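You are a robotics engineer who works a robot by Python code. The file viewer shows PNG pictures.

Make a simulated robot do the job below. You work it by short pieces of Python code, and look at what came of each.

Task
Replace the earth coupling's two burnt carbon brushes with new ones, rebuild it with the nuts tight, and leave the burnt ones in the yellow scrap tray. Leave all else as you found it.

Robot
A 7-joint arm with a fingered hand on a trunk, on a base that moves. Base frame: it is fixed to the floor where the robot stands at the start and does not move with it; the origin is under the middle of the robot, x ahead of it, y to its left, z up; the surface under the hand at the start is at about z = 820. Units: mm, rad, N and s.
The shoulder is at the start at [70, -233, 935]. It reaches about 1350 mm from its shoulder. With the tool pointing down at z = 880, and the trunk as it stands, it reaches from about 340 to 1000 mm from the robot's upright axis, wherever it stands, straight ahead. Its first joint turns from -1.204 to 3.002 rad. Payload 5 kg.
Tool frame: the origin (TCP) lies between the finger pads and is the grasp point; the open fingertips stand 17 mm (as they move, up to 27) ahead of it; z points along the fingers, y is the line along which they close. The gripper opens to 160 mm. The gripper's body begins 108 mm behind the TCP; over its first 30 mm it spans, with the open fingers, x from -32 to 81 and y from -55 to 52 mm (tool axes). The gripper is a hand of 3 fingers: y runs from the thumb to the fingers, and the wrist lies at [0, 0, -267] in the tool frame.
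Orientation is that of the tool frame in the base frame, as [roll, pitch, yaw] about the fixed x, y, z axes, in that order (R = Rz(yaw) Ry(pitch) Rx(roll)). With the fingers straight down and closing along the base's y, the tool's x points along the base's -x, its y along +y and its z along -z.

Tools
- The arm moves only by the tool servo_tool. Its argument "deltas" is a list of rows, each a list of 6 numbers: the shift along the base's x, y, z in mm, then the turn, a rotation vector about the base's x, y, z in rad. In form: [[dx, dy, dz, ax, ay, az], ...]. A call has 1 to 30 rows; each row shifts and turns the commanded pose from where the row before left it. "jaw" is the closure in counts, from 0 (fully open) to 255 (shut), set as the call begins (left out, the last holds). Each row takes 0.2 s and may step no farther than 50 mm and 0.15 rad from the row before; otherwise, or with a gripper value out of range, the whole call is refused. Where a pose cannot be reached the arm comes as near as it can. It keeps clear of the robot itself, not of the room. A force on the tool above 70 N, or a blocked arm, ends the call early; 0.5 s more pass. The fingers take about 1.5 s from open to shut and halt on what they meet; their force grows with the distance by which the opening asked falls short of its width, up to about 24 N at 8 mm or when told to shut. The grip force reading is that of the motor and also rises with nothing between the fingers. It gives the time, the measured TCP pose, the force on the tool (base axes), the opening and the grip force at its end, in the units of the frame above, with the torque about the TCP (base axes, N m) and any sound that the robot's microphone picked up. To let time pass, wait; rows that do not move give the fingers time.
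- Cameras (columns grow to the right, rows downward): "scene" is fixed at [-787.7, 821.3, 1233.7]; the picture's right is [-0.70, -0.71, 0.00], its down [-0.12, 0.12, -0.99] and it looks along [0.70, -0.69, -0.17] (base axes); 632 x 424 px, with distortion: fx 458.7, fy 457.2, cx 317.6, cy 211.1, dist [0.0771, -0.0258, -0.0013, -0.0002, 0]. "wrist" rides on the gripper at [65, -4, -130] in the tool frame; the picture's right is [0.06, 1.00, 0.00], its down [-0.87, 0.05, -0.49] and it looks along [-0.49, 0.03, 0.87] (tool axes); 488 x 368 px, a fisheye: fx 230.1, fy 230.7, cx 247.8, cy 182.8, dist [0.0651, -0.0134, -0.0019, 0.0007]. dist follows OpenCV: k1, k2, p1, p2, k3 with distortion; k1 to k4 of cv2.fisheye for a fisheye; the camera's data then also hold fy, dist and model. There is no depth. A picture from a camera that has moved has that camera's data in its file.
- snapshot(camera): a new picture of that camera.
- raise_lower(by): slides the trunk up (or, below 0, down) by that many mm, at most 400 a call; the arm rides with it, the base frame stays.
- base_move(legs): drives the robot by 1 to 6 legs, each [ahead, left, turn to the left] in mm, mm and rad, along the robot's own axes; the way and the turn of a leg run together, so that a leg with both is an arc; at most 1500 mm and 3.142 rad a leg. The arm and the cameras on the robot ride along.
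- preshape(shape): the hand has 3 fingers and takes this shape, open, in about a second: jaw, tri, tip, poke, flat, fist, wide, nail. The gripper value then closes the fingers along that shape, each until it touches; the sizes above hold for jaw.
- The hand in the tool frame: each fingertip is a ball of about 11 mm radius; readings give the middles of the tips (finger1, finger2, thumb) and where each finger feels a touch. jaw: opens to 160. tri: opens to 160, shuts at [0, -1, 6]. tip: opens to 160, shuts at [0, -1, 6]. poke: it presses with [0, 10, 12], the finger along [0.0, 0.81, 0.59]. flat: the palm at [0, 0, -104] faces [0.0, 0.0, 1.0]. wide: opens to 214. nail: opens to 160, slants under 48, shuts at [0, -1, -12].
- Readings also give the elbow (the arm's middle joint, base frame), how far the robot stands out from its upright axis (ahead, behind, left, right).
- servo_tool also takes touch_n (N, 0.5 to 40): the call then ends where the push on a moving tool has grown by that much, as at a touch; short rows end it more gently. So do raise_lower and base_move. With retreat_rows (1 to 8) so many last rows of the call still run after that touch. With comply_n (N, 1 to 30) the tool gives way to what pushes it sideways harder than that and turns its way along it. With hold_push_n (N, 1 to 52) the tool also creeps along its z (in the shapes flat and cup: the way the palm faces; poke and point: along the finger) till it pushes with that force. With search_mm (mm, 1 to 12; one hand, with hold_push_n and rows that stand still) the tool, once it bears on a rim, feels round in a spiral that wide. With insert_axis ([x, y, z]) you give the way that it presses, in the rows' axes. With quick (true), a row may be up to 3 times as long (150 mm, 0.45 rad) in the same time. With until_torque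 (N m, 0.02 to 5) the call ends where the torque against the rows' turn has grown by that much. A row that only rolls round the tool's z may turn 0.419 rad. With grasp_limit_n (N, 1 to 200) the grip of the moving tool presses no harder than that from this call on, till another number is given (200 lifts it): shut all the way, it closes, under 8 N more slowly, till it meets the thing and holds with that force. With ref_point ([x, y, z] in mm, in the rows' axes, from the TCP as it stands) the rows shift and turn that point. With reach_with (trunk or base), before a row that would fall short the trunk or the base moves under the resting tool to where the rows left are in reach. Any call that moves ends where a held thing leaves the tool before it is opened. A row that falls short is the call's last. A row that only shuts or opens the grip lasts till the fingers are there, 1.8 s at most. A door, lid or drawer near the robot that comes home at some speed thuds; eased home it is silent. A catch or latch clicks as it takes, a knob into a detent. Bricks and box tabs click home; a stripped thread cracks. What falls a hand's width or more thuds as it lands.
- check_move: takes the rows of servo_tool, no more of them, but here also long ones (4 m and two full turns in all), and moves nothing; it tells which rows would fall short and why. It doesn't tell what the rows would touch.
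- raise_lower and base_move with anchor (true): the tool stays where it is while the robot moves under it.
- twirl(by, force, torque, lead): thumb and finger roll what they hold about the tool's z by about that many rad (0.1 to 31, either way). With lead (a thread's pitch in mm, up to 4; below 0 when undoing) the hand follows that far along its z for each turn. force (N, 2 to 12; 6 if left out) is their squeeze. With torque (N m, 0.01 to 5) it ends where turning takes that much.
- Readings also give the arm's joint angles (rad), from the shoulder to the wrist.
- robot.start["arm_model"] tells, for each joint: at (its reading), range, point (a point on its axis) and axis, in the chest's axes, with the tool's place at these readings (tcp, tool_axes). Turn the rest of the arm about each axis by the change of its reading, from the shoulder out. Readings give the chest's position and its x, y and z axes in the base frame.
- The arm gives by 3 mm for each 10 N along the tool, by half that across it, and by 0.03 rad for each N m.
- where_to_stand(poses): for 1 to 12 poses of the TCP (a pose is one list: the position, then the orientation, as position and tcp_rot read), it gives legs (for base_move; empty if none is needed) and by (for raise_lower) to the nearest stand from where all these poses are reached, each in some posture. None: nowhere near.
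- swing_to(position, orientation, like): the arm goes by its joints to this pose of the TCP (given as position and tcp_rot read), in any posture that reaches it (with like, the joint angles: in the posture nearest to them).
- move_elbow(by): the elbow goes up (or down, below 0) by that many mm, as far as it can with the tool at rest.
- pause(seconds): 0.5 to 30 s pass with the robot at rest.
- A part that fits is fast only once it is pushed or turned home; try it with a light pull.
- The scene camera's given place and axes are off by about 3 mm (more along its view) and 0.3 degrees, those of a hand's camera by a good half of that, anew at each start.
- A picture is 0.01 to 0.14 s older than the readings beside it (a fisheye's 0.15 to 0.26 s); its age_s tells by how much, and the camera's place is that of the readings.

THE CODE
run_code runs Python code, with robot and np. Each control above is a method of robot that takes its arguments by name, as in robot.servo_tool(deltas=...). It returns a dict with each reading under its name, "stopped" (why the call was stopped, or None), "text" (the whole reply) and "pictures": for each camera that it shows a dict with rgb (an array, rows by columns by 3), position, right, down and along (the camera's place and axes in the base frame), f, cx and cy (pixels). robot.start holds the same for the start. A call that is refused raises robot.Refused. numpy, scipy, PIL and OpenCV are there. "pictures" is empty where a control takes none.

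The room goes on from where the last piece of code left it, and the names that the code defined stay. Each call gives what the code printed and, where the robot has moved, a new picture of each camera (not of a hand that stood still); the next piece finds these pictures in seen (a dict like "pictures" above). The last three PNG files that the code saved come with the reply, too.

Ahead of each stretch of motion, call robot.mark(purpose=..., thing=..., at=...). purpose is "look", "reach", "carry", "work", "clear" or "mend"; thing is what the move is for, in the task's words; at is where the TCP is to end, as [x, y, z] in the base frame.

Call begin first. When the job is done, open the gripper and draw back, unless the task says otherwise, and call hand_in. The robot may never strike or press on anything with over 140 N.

Request:
begin()

```text
The code runs in /workdir/runs/start0.
time_s: 0.0
position: [659.7, 217.3, 1120.7]
tcp_rot: [3.141, -0.002, 3.141]
contact_force: [0.2, 0.4, 0.2]
moment: [0.01, -0.01, 0.03]
width: 160.0
grip_force: 0.0
shape: jaw
fingertips: [[15.2, 90.2, 6.2], [-15.4, 90.6, 7.3], [0.3, -91.6, 5.2]]
joint angles: [2.634, -0.161, -2.068, 1.223, -1.461, 1.196, 1.159]
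elbow: [352.8, -108.4, 1404.9]
trunk travel left (down, up): [-325.0, 615.0]
robot x, y, heading: [0.6, 0.4, -0.003]
stands out: [720.0, 280.0, 319.0, 313.0]
chest position: [4.1, -1.5, 934.9]
chest axes: [[1.0, 0.0, -0.0036], [0.0, 1.0, 0.0005], [0.0036, -0.0005, 1.0]]
at 0 s; pictures: scene, wrist
```

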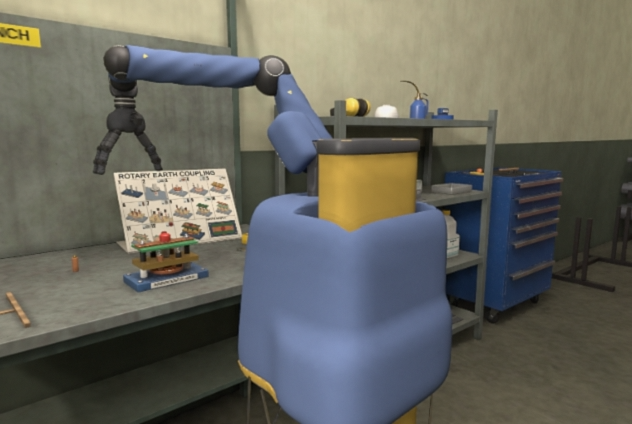

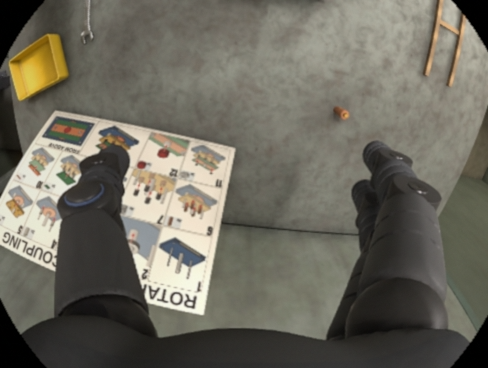

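```python
import numpy as np, cv2
from PIL import Image
print(robot.start.keys())
for k,v in robot.start['pictures'].items():
    print(k,{a:b for a,b in v.items() if a!='rgb'})
print(robot.start['arm_model'])
print(robot.start['text'])
def save(img,name,scale=1,box=None):
    im=Image.fromarray(img)
    if box: im=im.crop(box)
    im=im.resize((int(im.width*scale),int(im.height*scale)),Image.LANCZOS)
    im.save(name)
P=robot.start['pictures']
save(P['scene']['rgb'],'s1.png',7,(100,160,260,300))
save(P['wrist']['rgb'],'w1.png',3)
save(np.rot90(P['wrist']['rgb'],2).copy(),'w2.png',5,(240,40,488,270))
```

```text
dict_keys(['stopped', 'text', 'time_s', 'position', 'tcp_rot', 'contact_force', 'moment', 'width', 'grip_force', 'shape', 'fingertips', 'joint angles', 'elbow', 'trunk travel left (down, up)', 'robot x, y, heading', 'stands out', 'chest position', 'chest axes', 'pictures', 'arm_model'])
scene {'position': array([-787.7,  821.3, 1233.7]), 'right': array([-0.7004, -0.7137,  0.    ]), 'down': array([-0.1224,  0.1201, -0.9852]), 'along': array([ 0.7032, -0.69  , -0.1714]), 'f': 458.7, 'cx': 317.6, 'cy': 211.1, 'fy': 457.2, 'dist': array([ 0.0771, -0.0258, -0.0013, -0.0002,  0.    ]), 'model': 'radial', 'age_s': 0.121}
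wrist {'position': array([ 595.1,  213.2, 1250.4]), 'right': array([-0.0618,  0.9981,  0.    ]), 'down': array([0.8703, 0.0539, 0.4895]), 'along': array([ 0.4886,  0.0303, -0.872 ]), 'f': 230.1, 'cx': 247.8, 'cy': 182.8, 'fy': 230.7, 'dist': array([ 0.0651, -0.0134, -0.0019,  0.0007]), 'model': 'fisheye', 'age_s': 0.205}
{'at': [2.63283, -0.1597, -2.06822, 1.22313, -1.46084, 1.1959, 1.1589], 'range': [[-1.15192, 2.96706], [-0.40143, 2.56563], [-2.56563, 2.56563], [0.03491, 2.51327], [-1.46608, 1.46608], [-2.00713, 2.00713], [-3.00197, 3.00197]], 'point': [[66.6, -144.8, 0.9], [66.6, -232.7, 0.9], [147.1, -205.9, 146.4], [348.1, -110.5, 472.7], [569.2, 253.0, 491.7], [649.7, 217.9, 457.7], [650.0, 217.8, 402.7]], 'axis': [[0.0, -1.0, 0.0005], [0.8751, -0.0003, -0.4839], [0.4777, 0.1595, 0.8639], [-0.8058, 0.4713, 0.3586], [0.3299, -0.1455, 0.9327], [0.4004, 0.9164, 0.0014], [0.0061, -0.0012, -1.0]], 'slides': [False, False, False, False, False, False, False], 'tcp': [651.3, 217.6, 191.0], 'tool_axes': [[-1.0, -0.0001, -0.0061], [-0.0001, 1.0, -0.0012], [0.0061, -0.0012, -1.0]]}
time_s: 0.0
position: [659.7, 217.3, 1120.7]
tcp_rot: [3.141, -0.002, 3.141]
contact_force: [0.2, 0.4, 0.2]
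moment: [0.01, -0.01, 0.03]
width: 160.0
grip_force: 0.0
shape: jaw
fingertips: [[15.2, 90.2, 6.2], [-15.4, 90.6, 7.3], [0.3, -91.6, 5.2]]
joint angles: [2.634, -0.161, -2.068, 1.223, -1.461, 1.196, 1.159]
elbow: [352.8, -108.4, 1404.9]
trunk travel left (down, up): [-325.0, 615.0]
robot x, y, heading: [0.6, 0.4, -0.003]
stands out: [720.0, 280.0, 319.0, 313.0]
chest position: [4.1, -1.5, 934.9]
chest axes: [[1.0, 0.0, -0.0036], [0.0, 1.0, 0.0005], [0.0036, -0.0005, 1.0]]
at 0 s; pictures: s1.png, w1.png, w2.png
```

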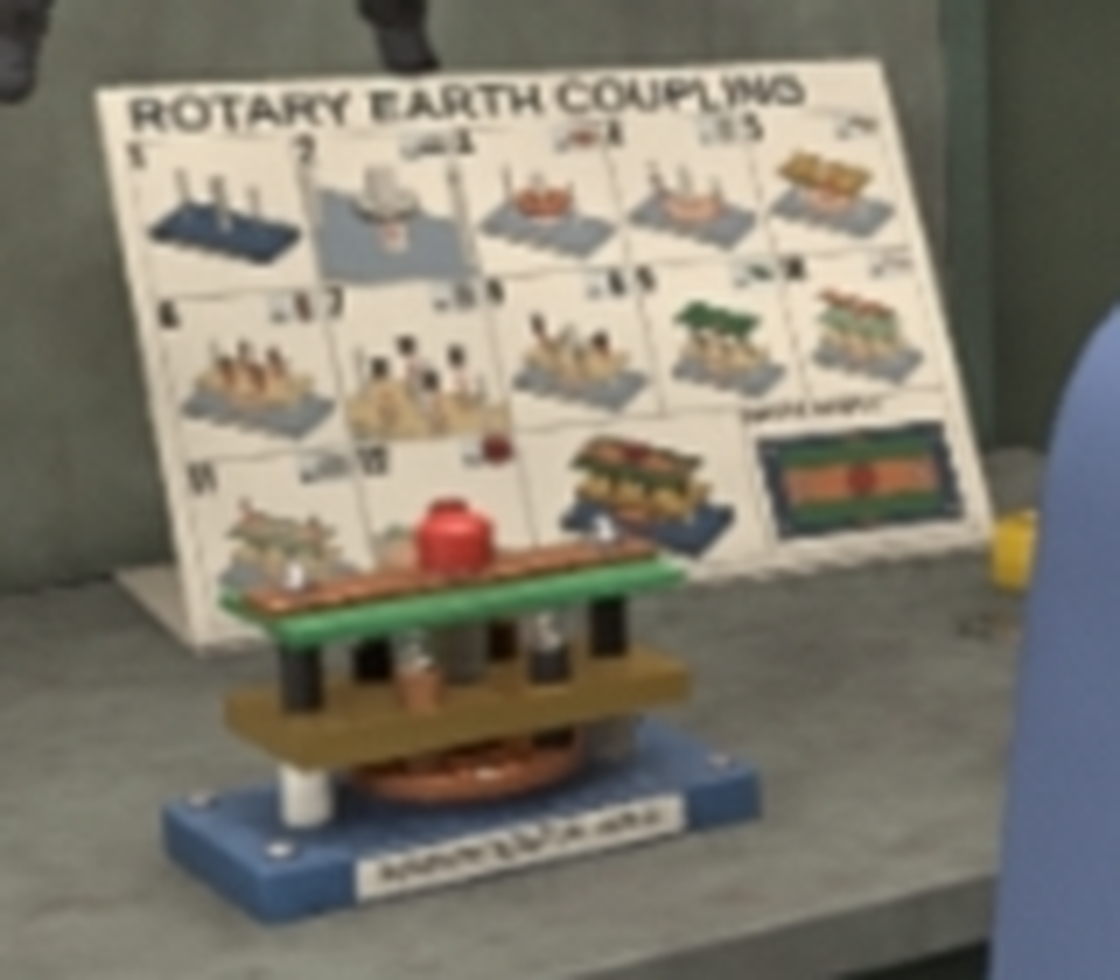

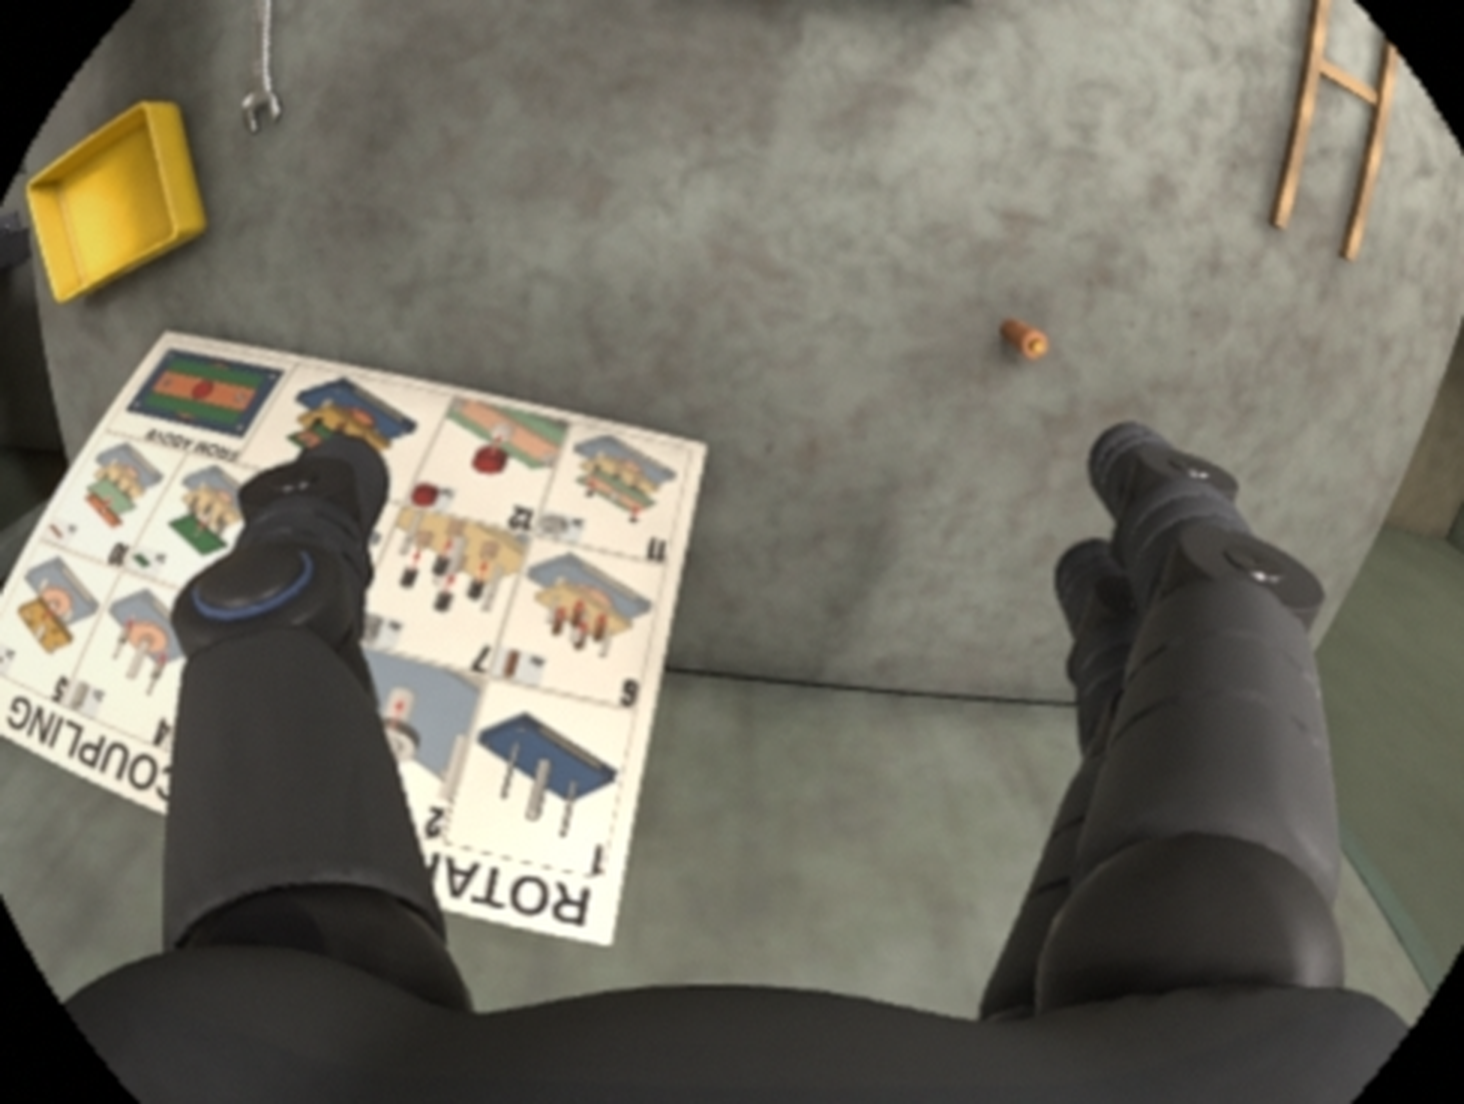

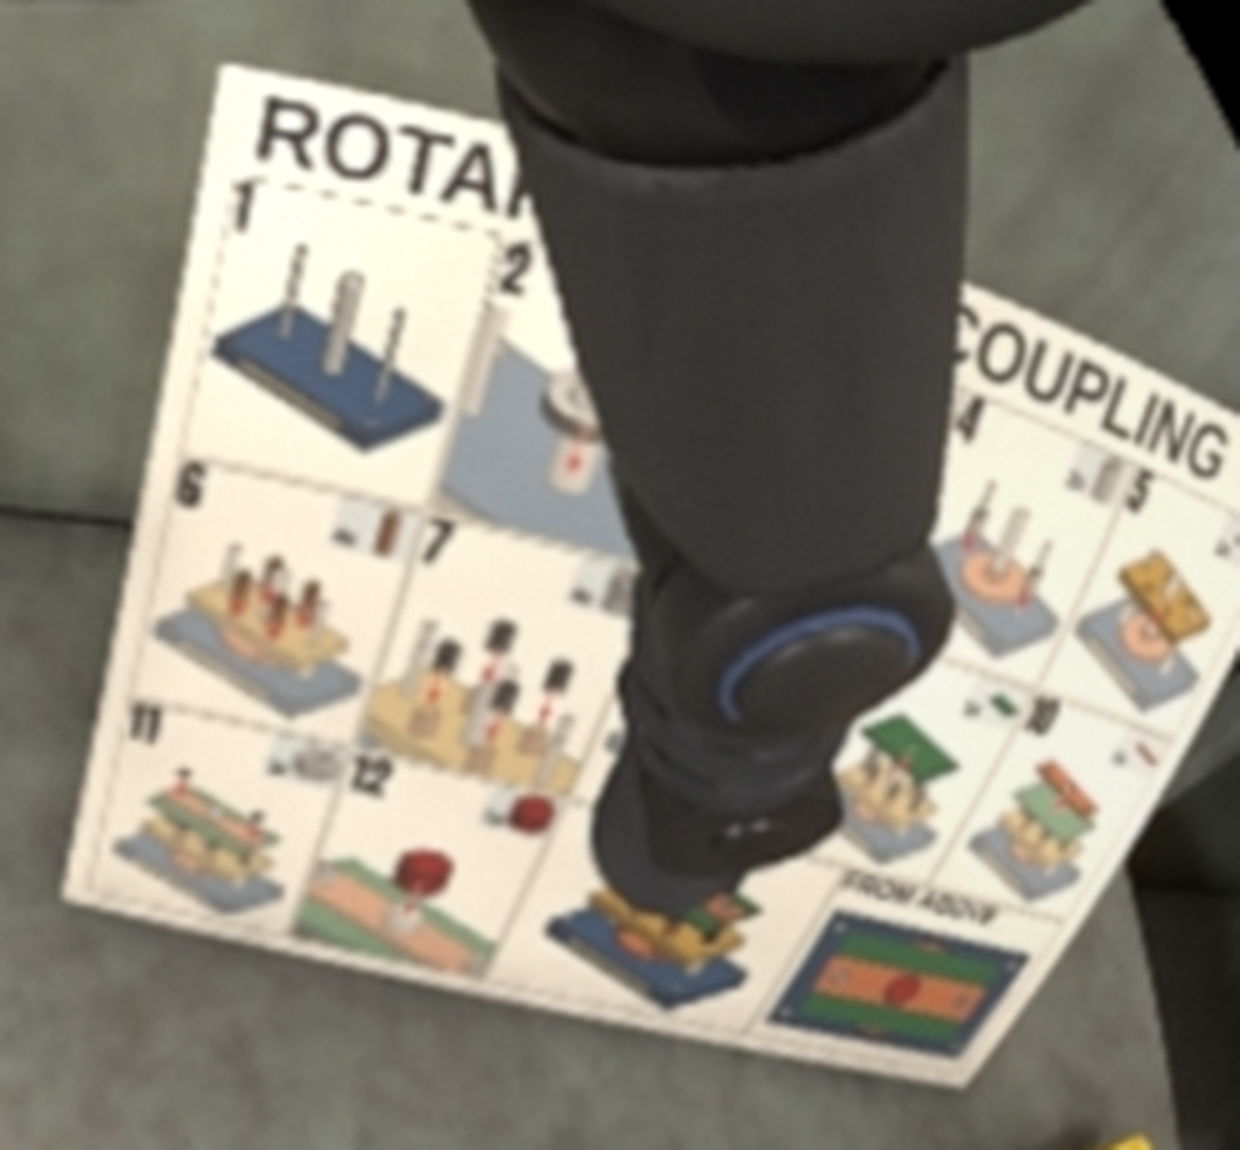

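```python
from scipy.spatial.transform import Rotation as Rot
def Kof(c): return np.array([[c['f'],0,c['cx']],[0,c['fy'],c['cy']],[0,0,1.]])
def Rof(c): return np.array([c['right'],c['down'],c['along']])
def ray(c,uv):
    uv=np.array(uv,float).reshape(-1,1,2)
    if c['model']=='fisheye':
        x=(uv[:,0,0]-c['cx'])/c['f']; y=(uv[:,0,1]-c['cy'])/c['fy']
        td=np.hypot(x,y); t=td.copy(); k=c['dist']
        for _ in range(20):
            t=td/(1+k[0]*t**2+k[1]*t**4+k[2]*t**6+k[3]*t**8)
        s=np.sin(t)/np.maximum(td,1e-9)
        d=np.stack([x*s,y*s,np.cos(t)],1)
    else:
        n=cv2.undistortPoints(uv,Kof(c),np.array(c['dist']))[:,0]
        d=np.c_[n,np.ones(len(n))]; d/=np.linalg.norm(d,axis=1)[:,None]
    return d@Rof(c)
def proj(c,X):
    X=np.array(X,float).reshape(-1,3)
    p=(X-c['position'])@Rof(c).T
    if c['model']=='fisheye':
        r=np.hypot(p[:,0],p[:,1]); t=np.arctan2(r,p[:,2]); k=c['dist']
        td=t*(1+k[0]*t**2+k[1]*t**4+k[2]*t**6+k[3]*t**8)
        s=td/np.maximum(r,1e-9)
        return np.stack([c['cx']+c['f']*p[:,0]*s,c['cy']+c['fy']*p[:,1]*s],1)
    x=p[:,0]/p[:,2]; y=p[:,1]/p[:,2]; k1,k2,p1,p2,k3=c['dist']; r2=x*x+y*y
    g=1+k1*r2+k2*r2**2+k3*r2**3
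    xd=x*g+2*p1*x*y+p2*(r2+2*x*x); yd=y*g+p1*(r2+2*y*y)+2*p2*x*y
    return np.stack([c['cx']+c['f']*xd,c['cy']+c['fy']*yd],1)
def onz(c,uv,z):
    d=ray(c,uv); t=(z-c['position'][2])/d[:,2]
    return c['position']+d*t[:,None]
def tri(obs):
    A=np.zeros((3,3)); b=np.zeros(3)
    for c,uv in obs:
        d=ray(c,uv)[0]; M=np.eye(3)-np.outer(d,d); A+=M; b+=M@c['position']
    X=np.linalg.solve(A,b)
    return X,[ (proj(c,X)[0]-np.array(uv)).round(1) for c,uv in obs]
def zoom(c,box,scale,name,pts=None,grid=10,gamma=1.0):
    x0,y0,x1,y1=box
    M=np.array([[scale,0,-x0*scale],[0,scale,-y0*scale]],float)
    im=cv2.warpAffine(c['rgb'],M,(int((x1-x0)*scale),int((y1-y0)*scale)),flags=cv2.INTER_CUBIC)
    if gamma!=1: im=(255*(im/255.)**gamma).astype(np.uint8)
    if grid:
        for x in range(int(np.ceil(x0/grid))*grid,int(x1),grid):
            X=int((x-x0)*scale); cv2.line(im,(X,0),(X,8),(255,255,0),1); cv2.putText(im,str(x),(X+2,20),0,0.4,(255,255,0),1)
        for y in range(int(np.ceil(y0/grid))*grid,int(y1),grid):
            Y=int((y-y0)*scale); cv2.line(im,(0,Y),(8,Y),(255,255,0),1); cv2.putText(im,str(y),(10,Y+4),0,0.4,(255,255,0),1)
    if pts is not None:
        for p in pts: cv2.circle(im,(int(round((p[0]-x0)*scale)),int(round((p[1]-y0)*scale))),1,(0,255,255),-1)
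    Image.fromarray(im).save(name)
np.set_printoptions(precision=1,suppress=True,linewidth=160)
S0=P['scene']; W0=P['wrist']
print('base corners',onz(S0,[(100+268/7,160+922/7),(100+760/7,160+815/7),(100+165/7,160+855/7)],820))
print('brush',onz(S0,[(75,271)],820),onz(W0,[(336.5,110)],820))
print(tri([(S0,(75,256)),(W0,(345,115))]))
print('tray',onz(W0,[(55,35),(68,76),(21,100),(10,61)],850))
print('spanner',onz(W0,[(87,38),(89,0)],822))
print('rack',onz(W0,[(427,75),(450,86),(441,22),(459,33)],825))
print('board',onz(W0,[(55,111),(235,148)],825))
print('backedge',onz(W0,[(230,224),(350,235)],820))
print('front edge',onz(S0,[(0,350),(240,295)],820))
zoom(S0,(0,220,130,360),8,'s1.png')
zoom(S0,(115,220,255,300),10,'s2.png')
r=robot.snapshot(camera='scene')
print(np.abs(r['pictures']['scene']['rgb'].astype(int)-S0['rgb']).mean())
```

```text
base corners [[360.2 346.8 820. ]
 [343.  151.7 820. ]
 [464.5 341.9 820. ]]
brush [[669.2 399.2 820. ]] [[664.9 389.4 820. ]]
(array([666.2, 393. , 864.1]), [array([1.4, 0.4]), array([1.8, 1.2])])
tray [[ 516.  -165.5  850. ]
 [ 603.2 -137.9  850. ]
 [ 636.3 -301.3  850. ]
 [ 540.7 -324.2  850. ]]
spanner [[ 532.8 -104.2  822. ]
 [ 455.7  -99.   822. ]]
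rack [[556.  582.2 825. ]
 [561.7 658.7 825. ]
 [433.9 598.9 825. ]
 [437.8 658.4 825. ]]
board [[ 676.4 -215.   825. ]
 [ 756.9  198.   825. ]]
backedge [[952.3 192.3 820. ]
 [978.2 509.8 820. ]]
front edge [[230.5 663.2 820. ]
 [152.4 176.5 820. ]]
0.8010670428309848
at 0 s; pictures: s1.png, s2.png
```

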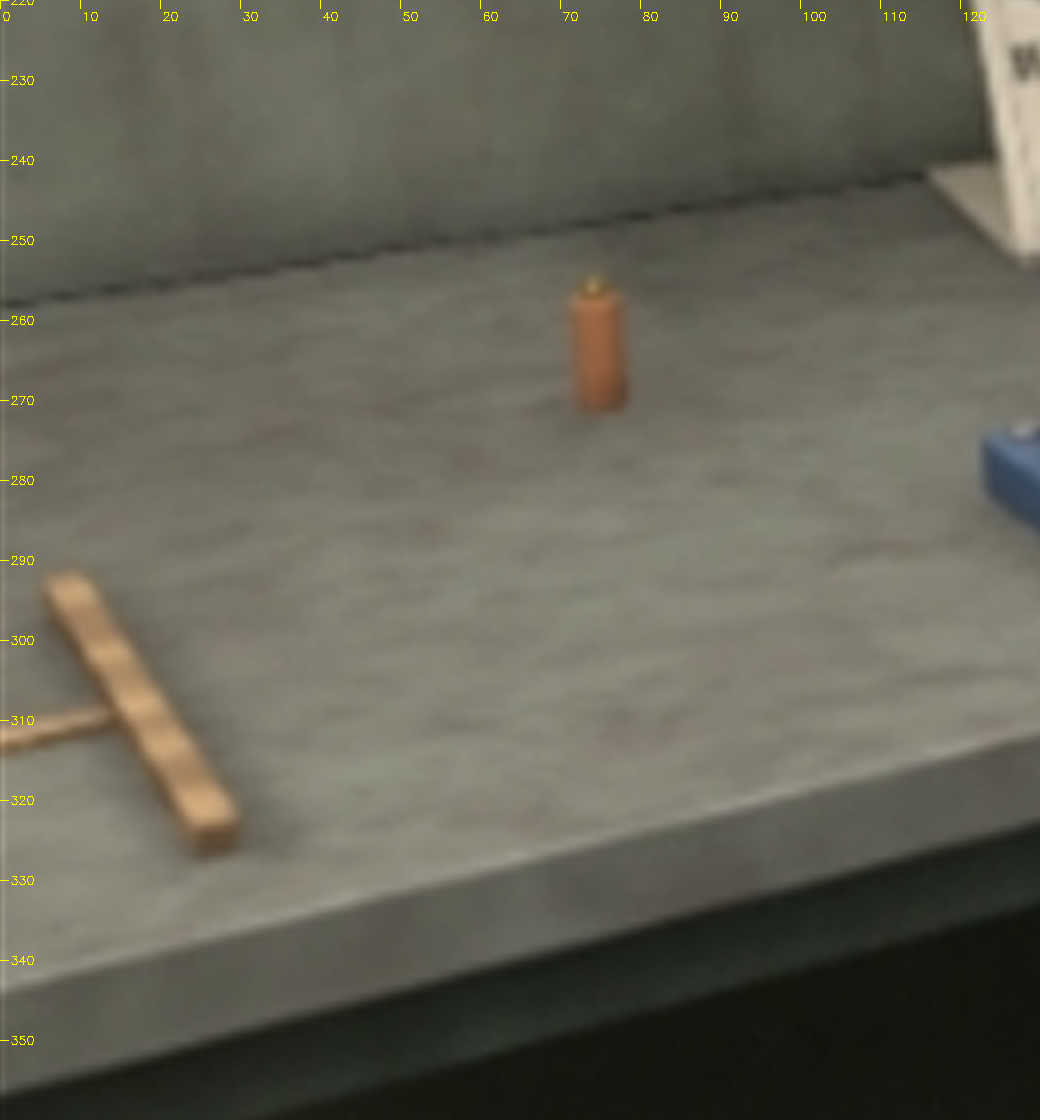

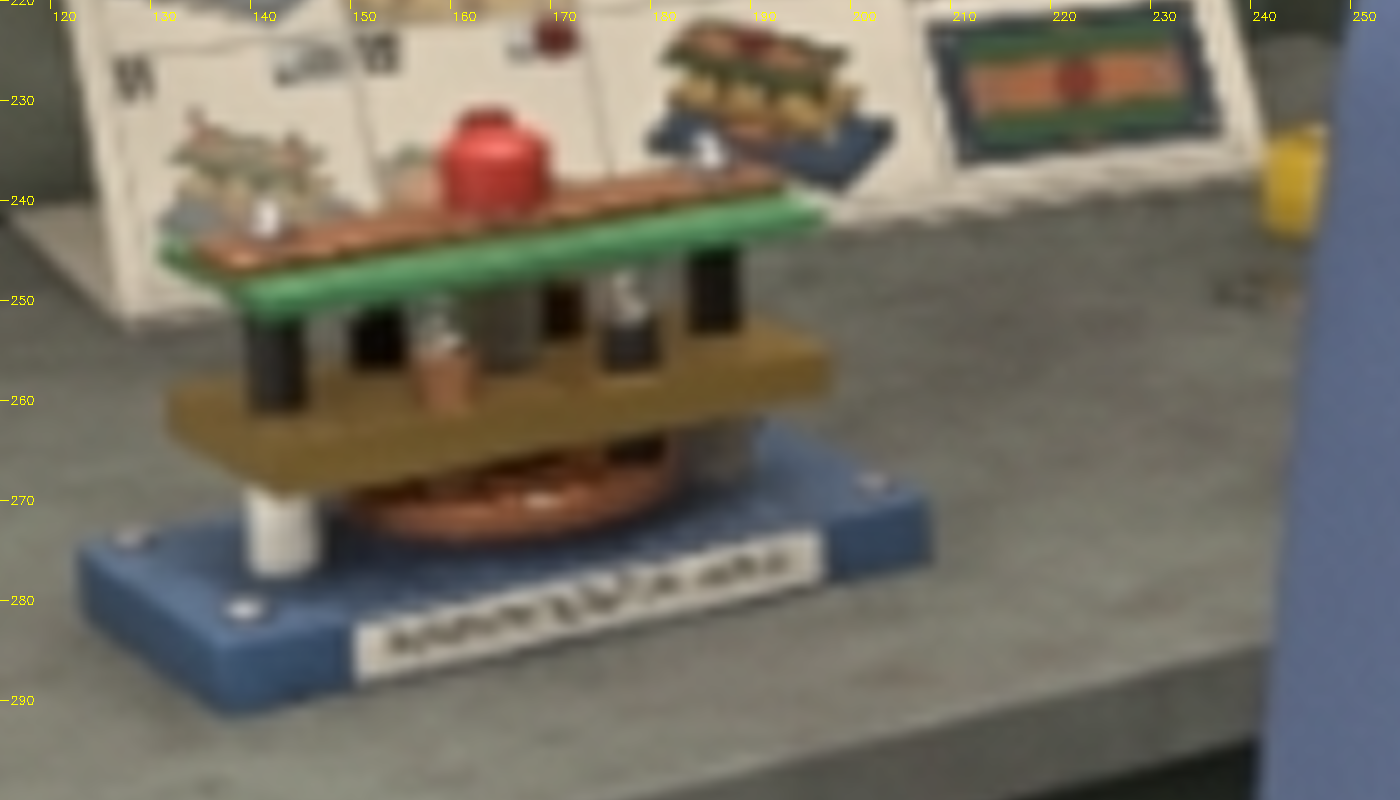

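```python
acc=[S0['rgb'].astype(float)]
for i in range(5): acc.append(robot.snapshot(camera='scene')['pictures']['scene']['rgb'].astype(float))
S0a=dict(S0); S0a['rgb']=np.mean(acc,0).astype(np.uint8)
zoom(S0a,(320,70,580,260),5,'s1.png',grid=20)
zoom(S0a,(215,215,265,275),16,'s2.png',gamma=0.8)
zoom(S0a,(105,160,250,260),9,'s3.png',gamma=1.2)
print(onz(S0,[(0,343),(130,312),(240,285)],820))
print(onz(S0,[(243,250),(239,249)],820))
```

```text
[[265.4 656.5 820. ]
 [240.1 418.1 820. ]
 [216.8 131.6 820. ]]
[[520.3 -93.5 820. ]
 [541.8 -91.6 820. ]]
at 0 s; pictures: s1.png, s2.png, s3.png
```

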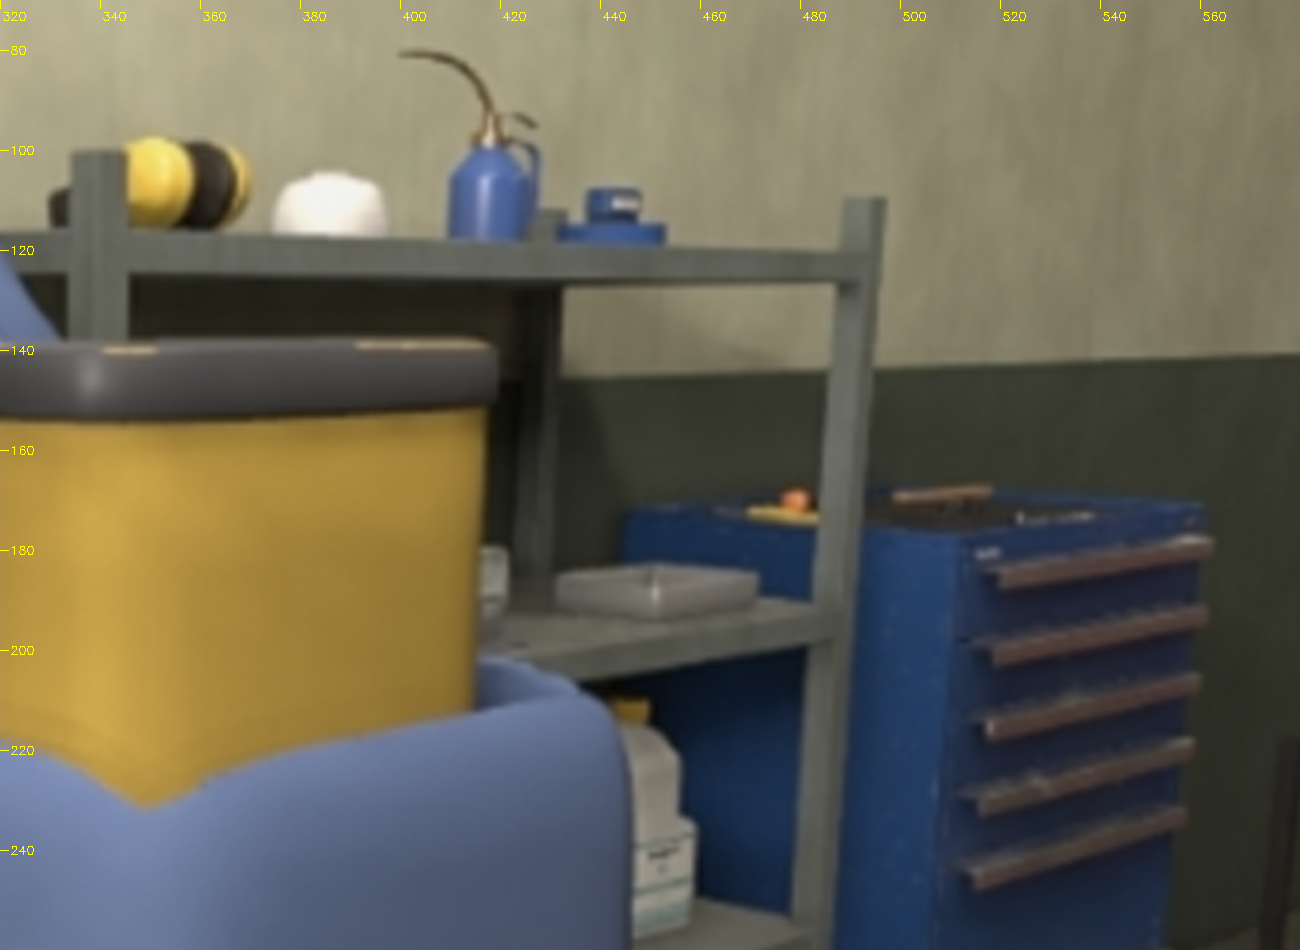

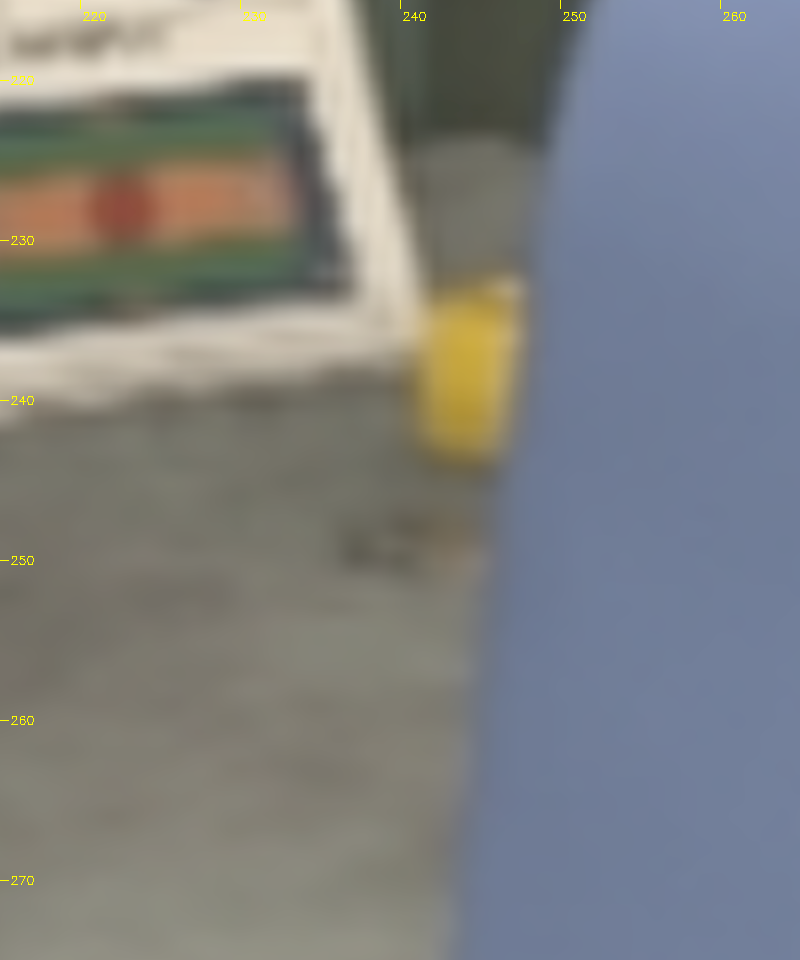

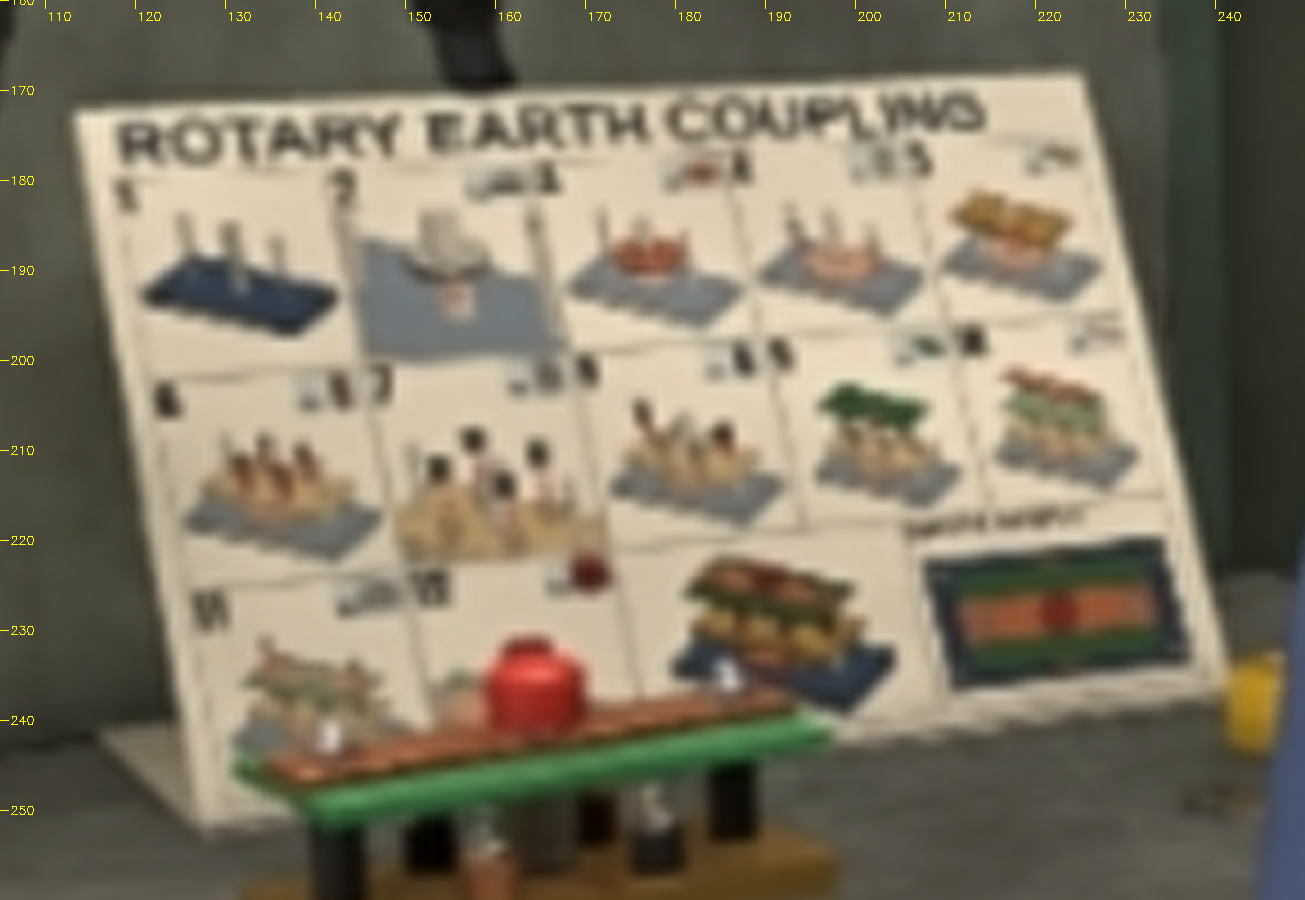

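```python
def zat(c,uv,xy):
    d=ray(c,uv)[0]; p=c['position']; t=np.dot(np.array(xy)-p[:2],d[:2])/np.dot(d[:2],d[:2]); return p+t*d
for n,uv in [('captop',(164.3,233.5)),('capbot',(164.5,240.5))]: print(n,zat(S0,uv,(405,245)))
for n,uv in [('nutL',(141.6,241)),('strap',(141.6,244.5)),('holder top',(142.6,260)),('base top',(143.2,276.5))]: print(n,zat(S0,uv,(411,310)))
print(zat(S0,(186,234),(399,180)))
last=robot.start
def Rcur(r=None):
    r=r or last
    return Rot.from_euler('xyz',r['tcp_rot'])
def Rdown(yaw):  # yaw 0 = start orientation
    return Rot.from_euler('z',yaw)*Rot.from_matrix(np.diag([-1.,1,-1]))
def pose(p,yaw): return list(map(float,p))+list(map(float,Rdown(yaw).as_euler('xyz')))
p0=np.array(last['position'])
for tgt,yaw in [((405,245,1000),0),((405,245,930),0),((405,245,930),np.pi/2),((405,245,930),-np.pi/2),((400,180,900),-np.pi/2),((400,180,900),np.pi/2),((470,620,840),0),((666,393,850),0),((570,-230,880),0)]:
    d=np.array(tgt)-p0
    r=robot.check_move(deltas=[list(d)+[0,0,yaw]])
    print(tgt,round(yaw,2),r['text'])
```

```text
captop [405.7 246.5 951.9]
capbot [406. 247. 932.]
nutL [410.4 308.6 940.3]
strap [410.6 309.1 930.7]
holder top [410.6 309.1 887.4]
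base top [411.  310.1 841. ]
[401.3 184.2 941.3]
(405, 245, 1000) 0 every row is in reach
fingertips at the last pose, as now bent (base frame): [[388.0, 335.0, 994.0], [418.0, 335.0, 994.0], [403.0, 153.0, 996.0]]
(405, 245, 930) 0 every row is in reach
fingertips at the last pose, as now bent (base frame): [[388.0, 335.0, 924.0], [418.0, 335.0, 924.0], [403.0, 153.0, 926.0]]
(405, 245, 930) 1.57 every row is in reach
fingertips at the last pose, as now bent (base frame): [[313.0, 230.0, 924.0], [313.0, 260.0, 924.0], [495.0, 245.0, 926.0]]
(405, 245, 930) -1.57 would fall short: row 1 (row 1: joint 5, 7 at its end (1 is at the shoulder); short by 87.0 mm and 0.419 rad; another posture of the arm reaches the last pose; with reach_with the robot looks for a place from which the rows are in reach)
fingertips at the last pose, as now bent (base frame): [[493.0, 260.0, 924.0], [493.0, 230.0, 924.0], [311.0, 245.0, 926.0]]
(400, 180, 900) -1.57 would fall short: row 1 (row 1: joint 5, 7 at its end (1 is at the shoulder); short by 99.0 mm and 0.454 rad; another posture of the arm reaches the last pose; with reach_with the robot looks for a place from which the rows are in reach)
fingertips at the last pose, as now bent (base frame): [[488.0, 195.0, 894.0], [488.0, 165.0, 894.0], [306.0, 180.0, 896.0]]
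(400, 180, 900) 1.57 every row is in reach
fingertips at the last pose, as now bent (base frame): [[308.0, 165.0, 894.0], [308.0, 195.0, 894.0], [490.0, 180.0, 896.0]]
(470, 620, 840) 0 would fall short: row 1 (row 1: the arm would meet the robot's body; short by 371.0 mm and 0.0 rad; no clear posture reaches the last pose from here; it does with the base 0.0 mm ahead and 200.0 to the left; it does with the tool turned by [0.524, 0.0, 0.0] rad about the base axes; with reach_with the robot looks for a place from which the rows are in reach)
fingertips at the last pose, as now bent (base frame): [[453.0, 710.0, 834.0], [483.0, 710.0, 834.0], [468.0, 528.0, 836.0]]
(666, 393, 850) 0 every row is in reach
fingertips at the last pose, as now bent (base frame): [[649.0, 483.0, 844.0], [679.0, 483.0, 844.0], [664.0, 301.0, 846.0]]
(570, -230, 880) 0 every row is in reach
fingertips at the last pose, as now bent (base frame): [[553.0, -140.0, 874.0], [583.0, -140.0, 874.0], [568.0, -322.0, 876.0]]
at 0 s; pictures: scene, wrist
```

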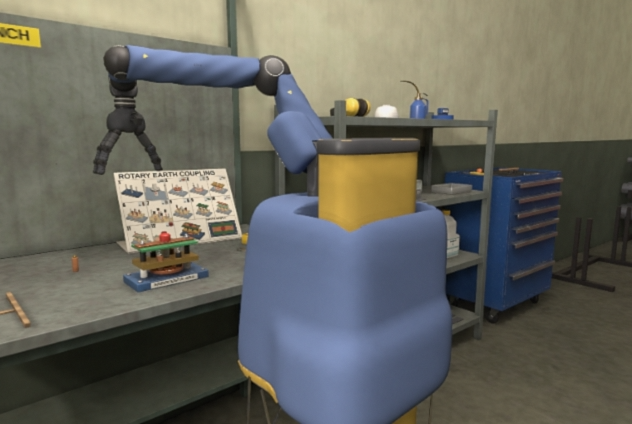

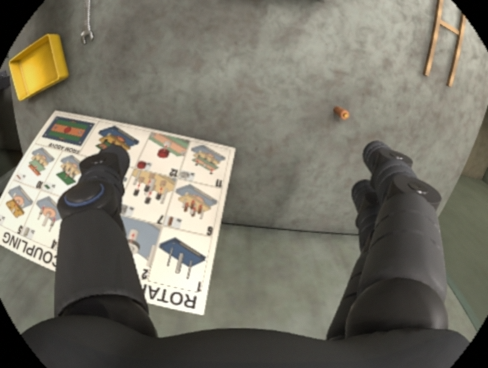

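```python
import time
LOG=[]; VIEWS={'W0':W0}
def show(r,extra=True):
    print('t',r['time_s'],'pos',r['position'],'rot',r['tcp_rot'],'F',r['contact_force'],'M',r['moment'],'w',r['width'],'gf',r['grip_force'],'stopped',r['stopped'])
    if extra:
        for l in r['text'].split('\n'):
            if not any(l.startswith(k) for k in ('time_s','position','tcp_rot','contact_force','moment','width','grip_force','elbow','trunk','stands','chest','robot x','shape')): print('   ',l)
def upd(r,quiet=False):
    global last
    last=r; LOG.append({k:v for k,v in r.items() if k!='pictures'})
    if not quiet: show(r)
    return r
def path_rows(p0,R0,way,R1=None,step=35,astep=0.13,ease=True,rot_span=(0,1),blend=25):
    pts=[np.array(p0,float)]+[np.array(w,float) for w in way]
    # round the corners
    dense=[pts[0]]
    for i in range(1,len(pts)-1):
        a,b,c=pts[i-1],pts[i],pts[i+1]
        l1=np.linalg.norm(b-a); l2=np.linalg.norm(c-b); k=min(blend,l1*0.5,l2*0.5)
        if k<1e-6: continue
        s=b+(a-b)/l1*k; e=b+(c-b)/l2*k
        for t in np.linspace(0,1,9): dense.append((1-t)**2*s+2*t*(1-t)*b+t*t*e)
    dense.append(pts[-1]); dense=np.array(dense)
    L=np.r_[0,np.cumsum(np.linalg.norm(np.diff(dense,axis=0),axis=1))]
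    rv=(R1*R0.inv()).as_rotvec() if R1 is not None else np.zeros(3)
    for n in range(1,31):
        u=np.linspace(0,1,n+1)
        if ease and n>2: u=0.45*u+0.55*(3*u*u-2*u**3)
        Pn=np.stack([np.interp(u*L[-1],L,dense[:,j]) for j in range(3)],1) if L[-1]>1e-9 else np.repeat(dense[:1],n+1,0)
        a=np.clip((u-rot_span[0])/(rot_span[1]-rot_span[0]),0,1)
        rows=np.c_[np.diff(Pn,axis=0),np.diff(a)[:,None]*rv]
        if np.linalg.norm(rows[:,:3],axis=1).max()<=step and np.linalg.norm(rows[:,3:],axis=1).max()<=astep: break
    return rows.tolist()
def go(way,yaw=None,R=None,step=35,astep=0.13,ease=True,rot_span=(0,1),blend=25,check=True,still=0,quiet=False,**kw):
    way=np.array(way,float).reshape(-1,3)
    if yaw is not None: R=Rdown(yaw)
    rows=path_rows(last['position'],Rcur(),way,R,step,astep,ease,rot_span,blend)+[[0]*6]*still
    if check:
        t=robot.check_move(deltas=rows)['text']
        if not t.startswith('every row'): raise RuntimeError(t)
    return upd(robot.servo_tool(deltas=rows,**kw),quiet)
def snap(name,cam='wrist',n=3):
    ps=[robot.snapshot(camera=cam)['pictures'][cam] for _ in range(n)]
    c=dict(ps[-1]); c['rgb']=np.mean([p['rgb'].astype(float) for p in ps],0).round().astype(np.uint8)
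    c['tcp']=np.array(last['position']); c['rot']=np.array(last['tcp_rot']); c['tips']=last['fingertips']
    VIEWS[name]=c; return c
robot.mark(purpose='reach',thing='red cap of the earth coupling',at=[405,246,1010])
go([(490,236,1050)],yaw=0)
c=snap('A1'); zoom(c,(0,0,488,368),3,'a1.png',grid=20)
go([(405,246,1010)],yaw=0)
c=snap('A2'); zoom(c,(0,0,488,368),3,'a2.png',grid=20)
```

```text
t 2.5 pos [487.3, 235.8, 1051.1] rot [3.141, -0.002, 3.141] F [0.0, -0.2, -0.3] M [-0.03, -0.02, 0.02] w 160.1 gf 0.0 stopped None
    fingertips: [[15.2, 89.5, 6.2], [-15.4, 90.1, 6.1], [0.3, -91.6, 5.2]]
    joint angles: [2.613, 0.012, -1.726, 1.71, -1.213, 1.007, 1.808]
    joints allow a turn about the tool's z of: [1.222, -5.236]
t 3.9 pos [406.7, 244.6, 1011.7] rot [3.141, 0.002, -3.141] F [0.8, -0.2, 0.2] M [-0.01, 0.03, 0.01] w 160.1 gf 0.0 stopped None
    fingertips: [[15.2, 89.5, 6.2], [-15.4, 90.1, 6.1], [0.3, -91.6, 5.2]]
    joint angles: [2.559, 0.019, -1.571, 1.874, -1.175, 0.925, 2.054]
    joints allow a turn about the tool's z of: [0.873, -5.411]
at 4 s; pictures: scene, wrist, a1.png, a2.png
```

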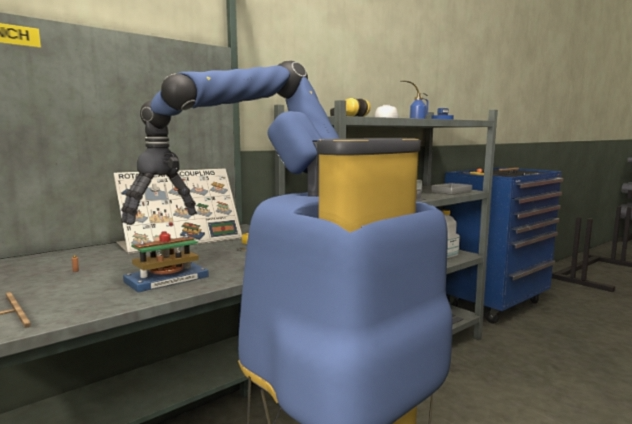

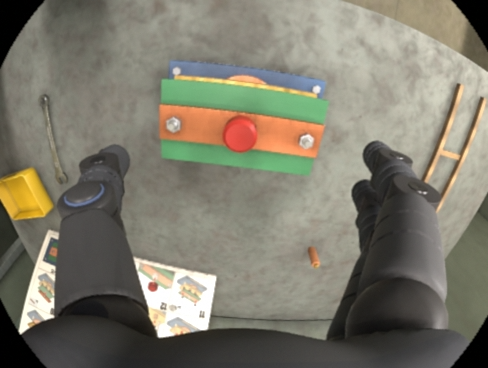

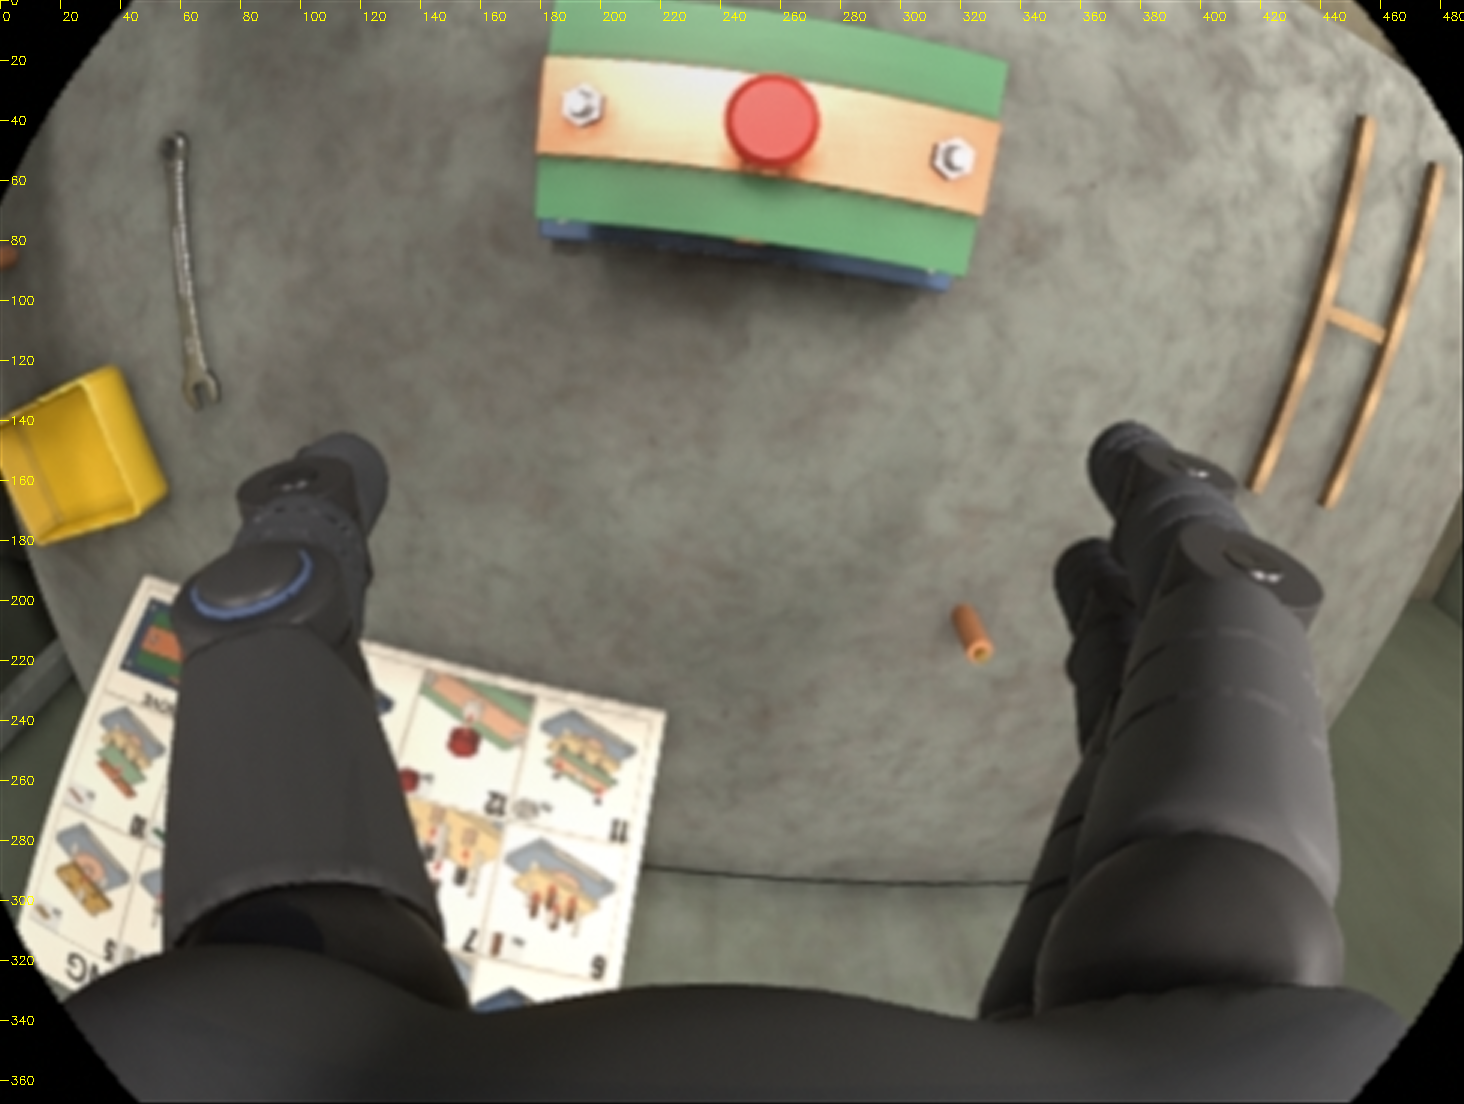

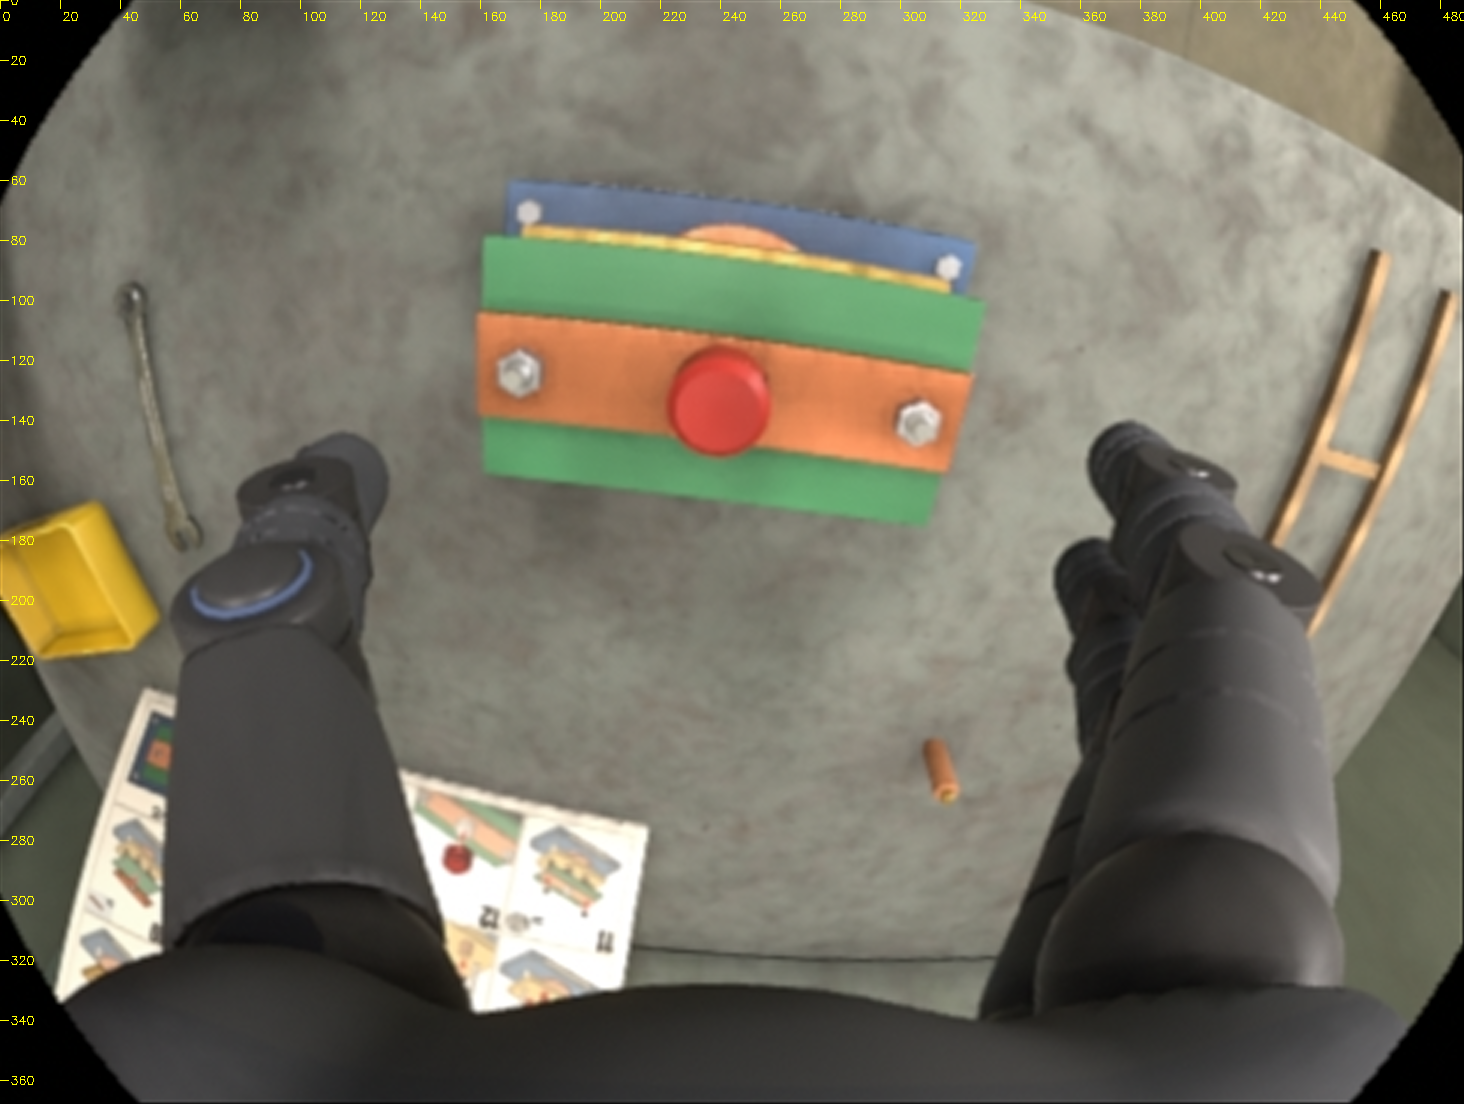

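```python
A1=VIEWS['A1'];A2=VIEWS['A2']
zoom(A1,(170,0,345,105),8,'a1.png')
zoom(A2,(150,50,335,180),8,'a2.png')
print(onz(A1,[(2,86)],840))
```

```text
[[ 421.9 -267.7  840. ]]
at 4 s; pictures: a1.png, a2.png
```

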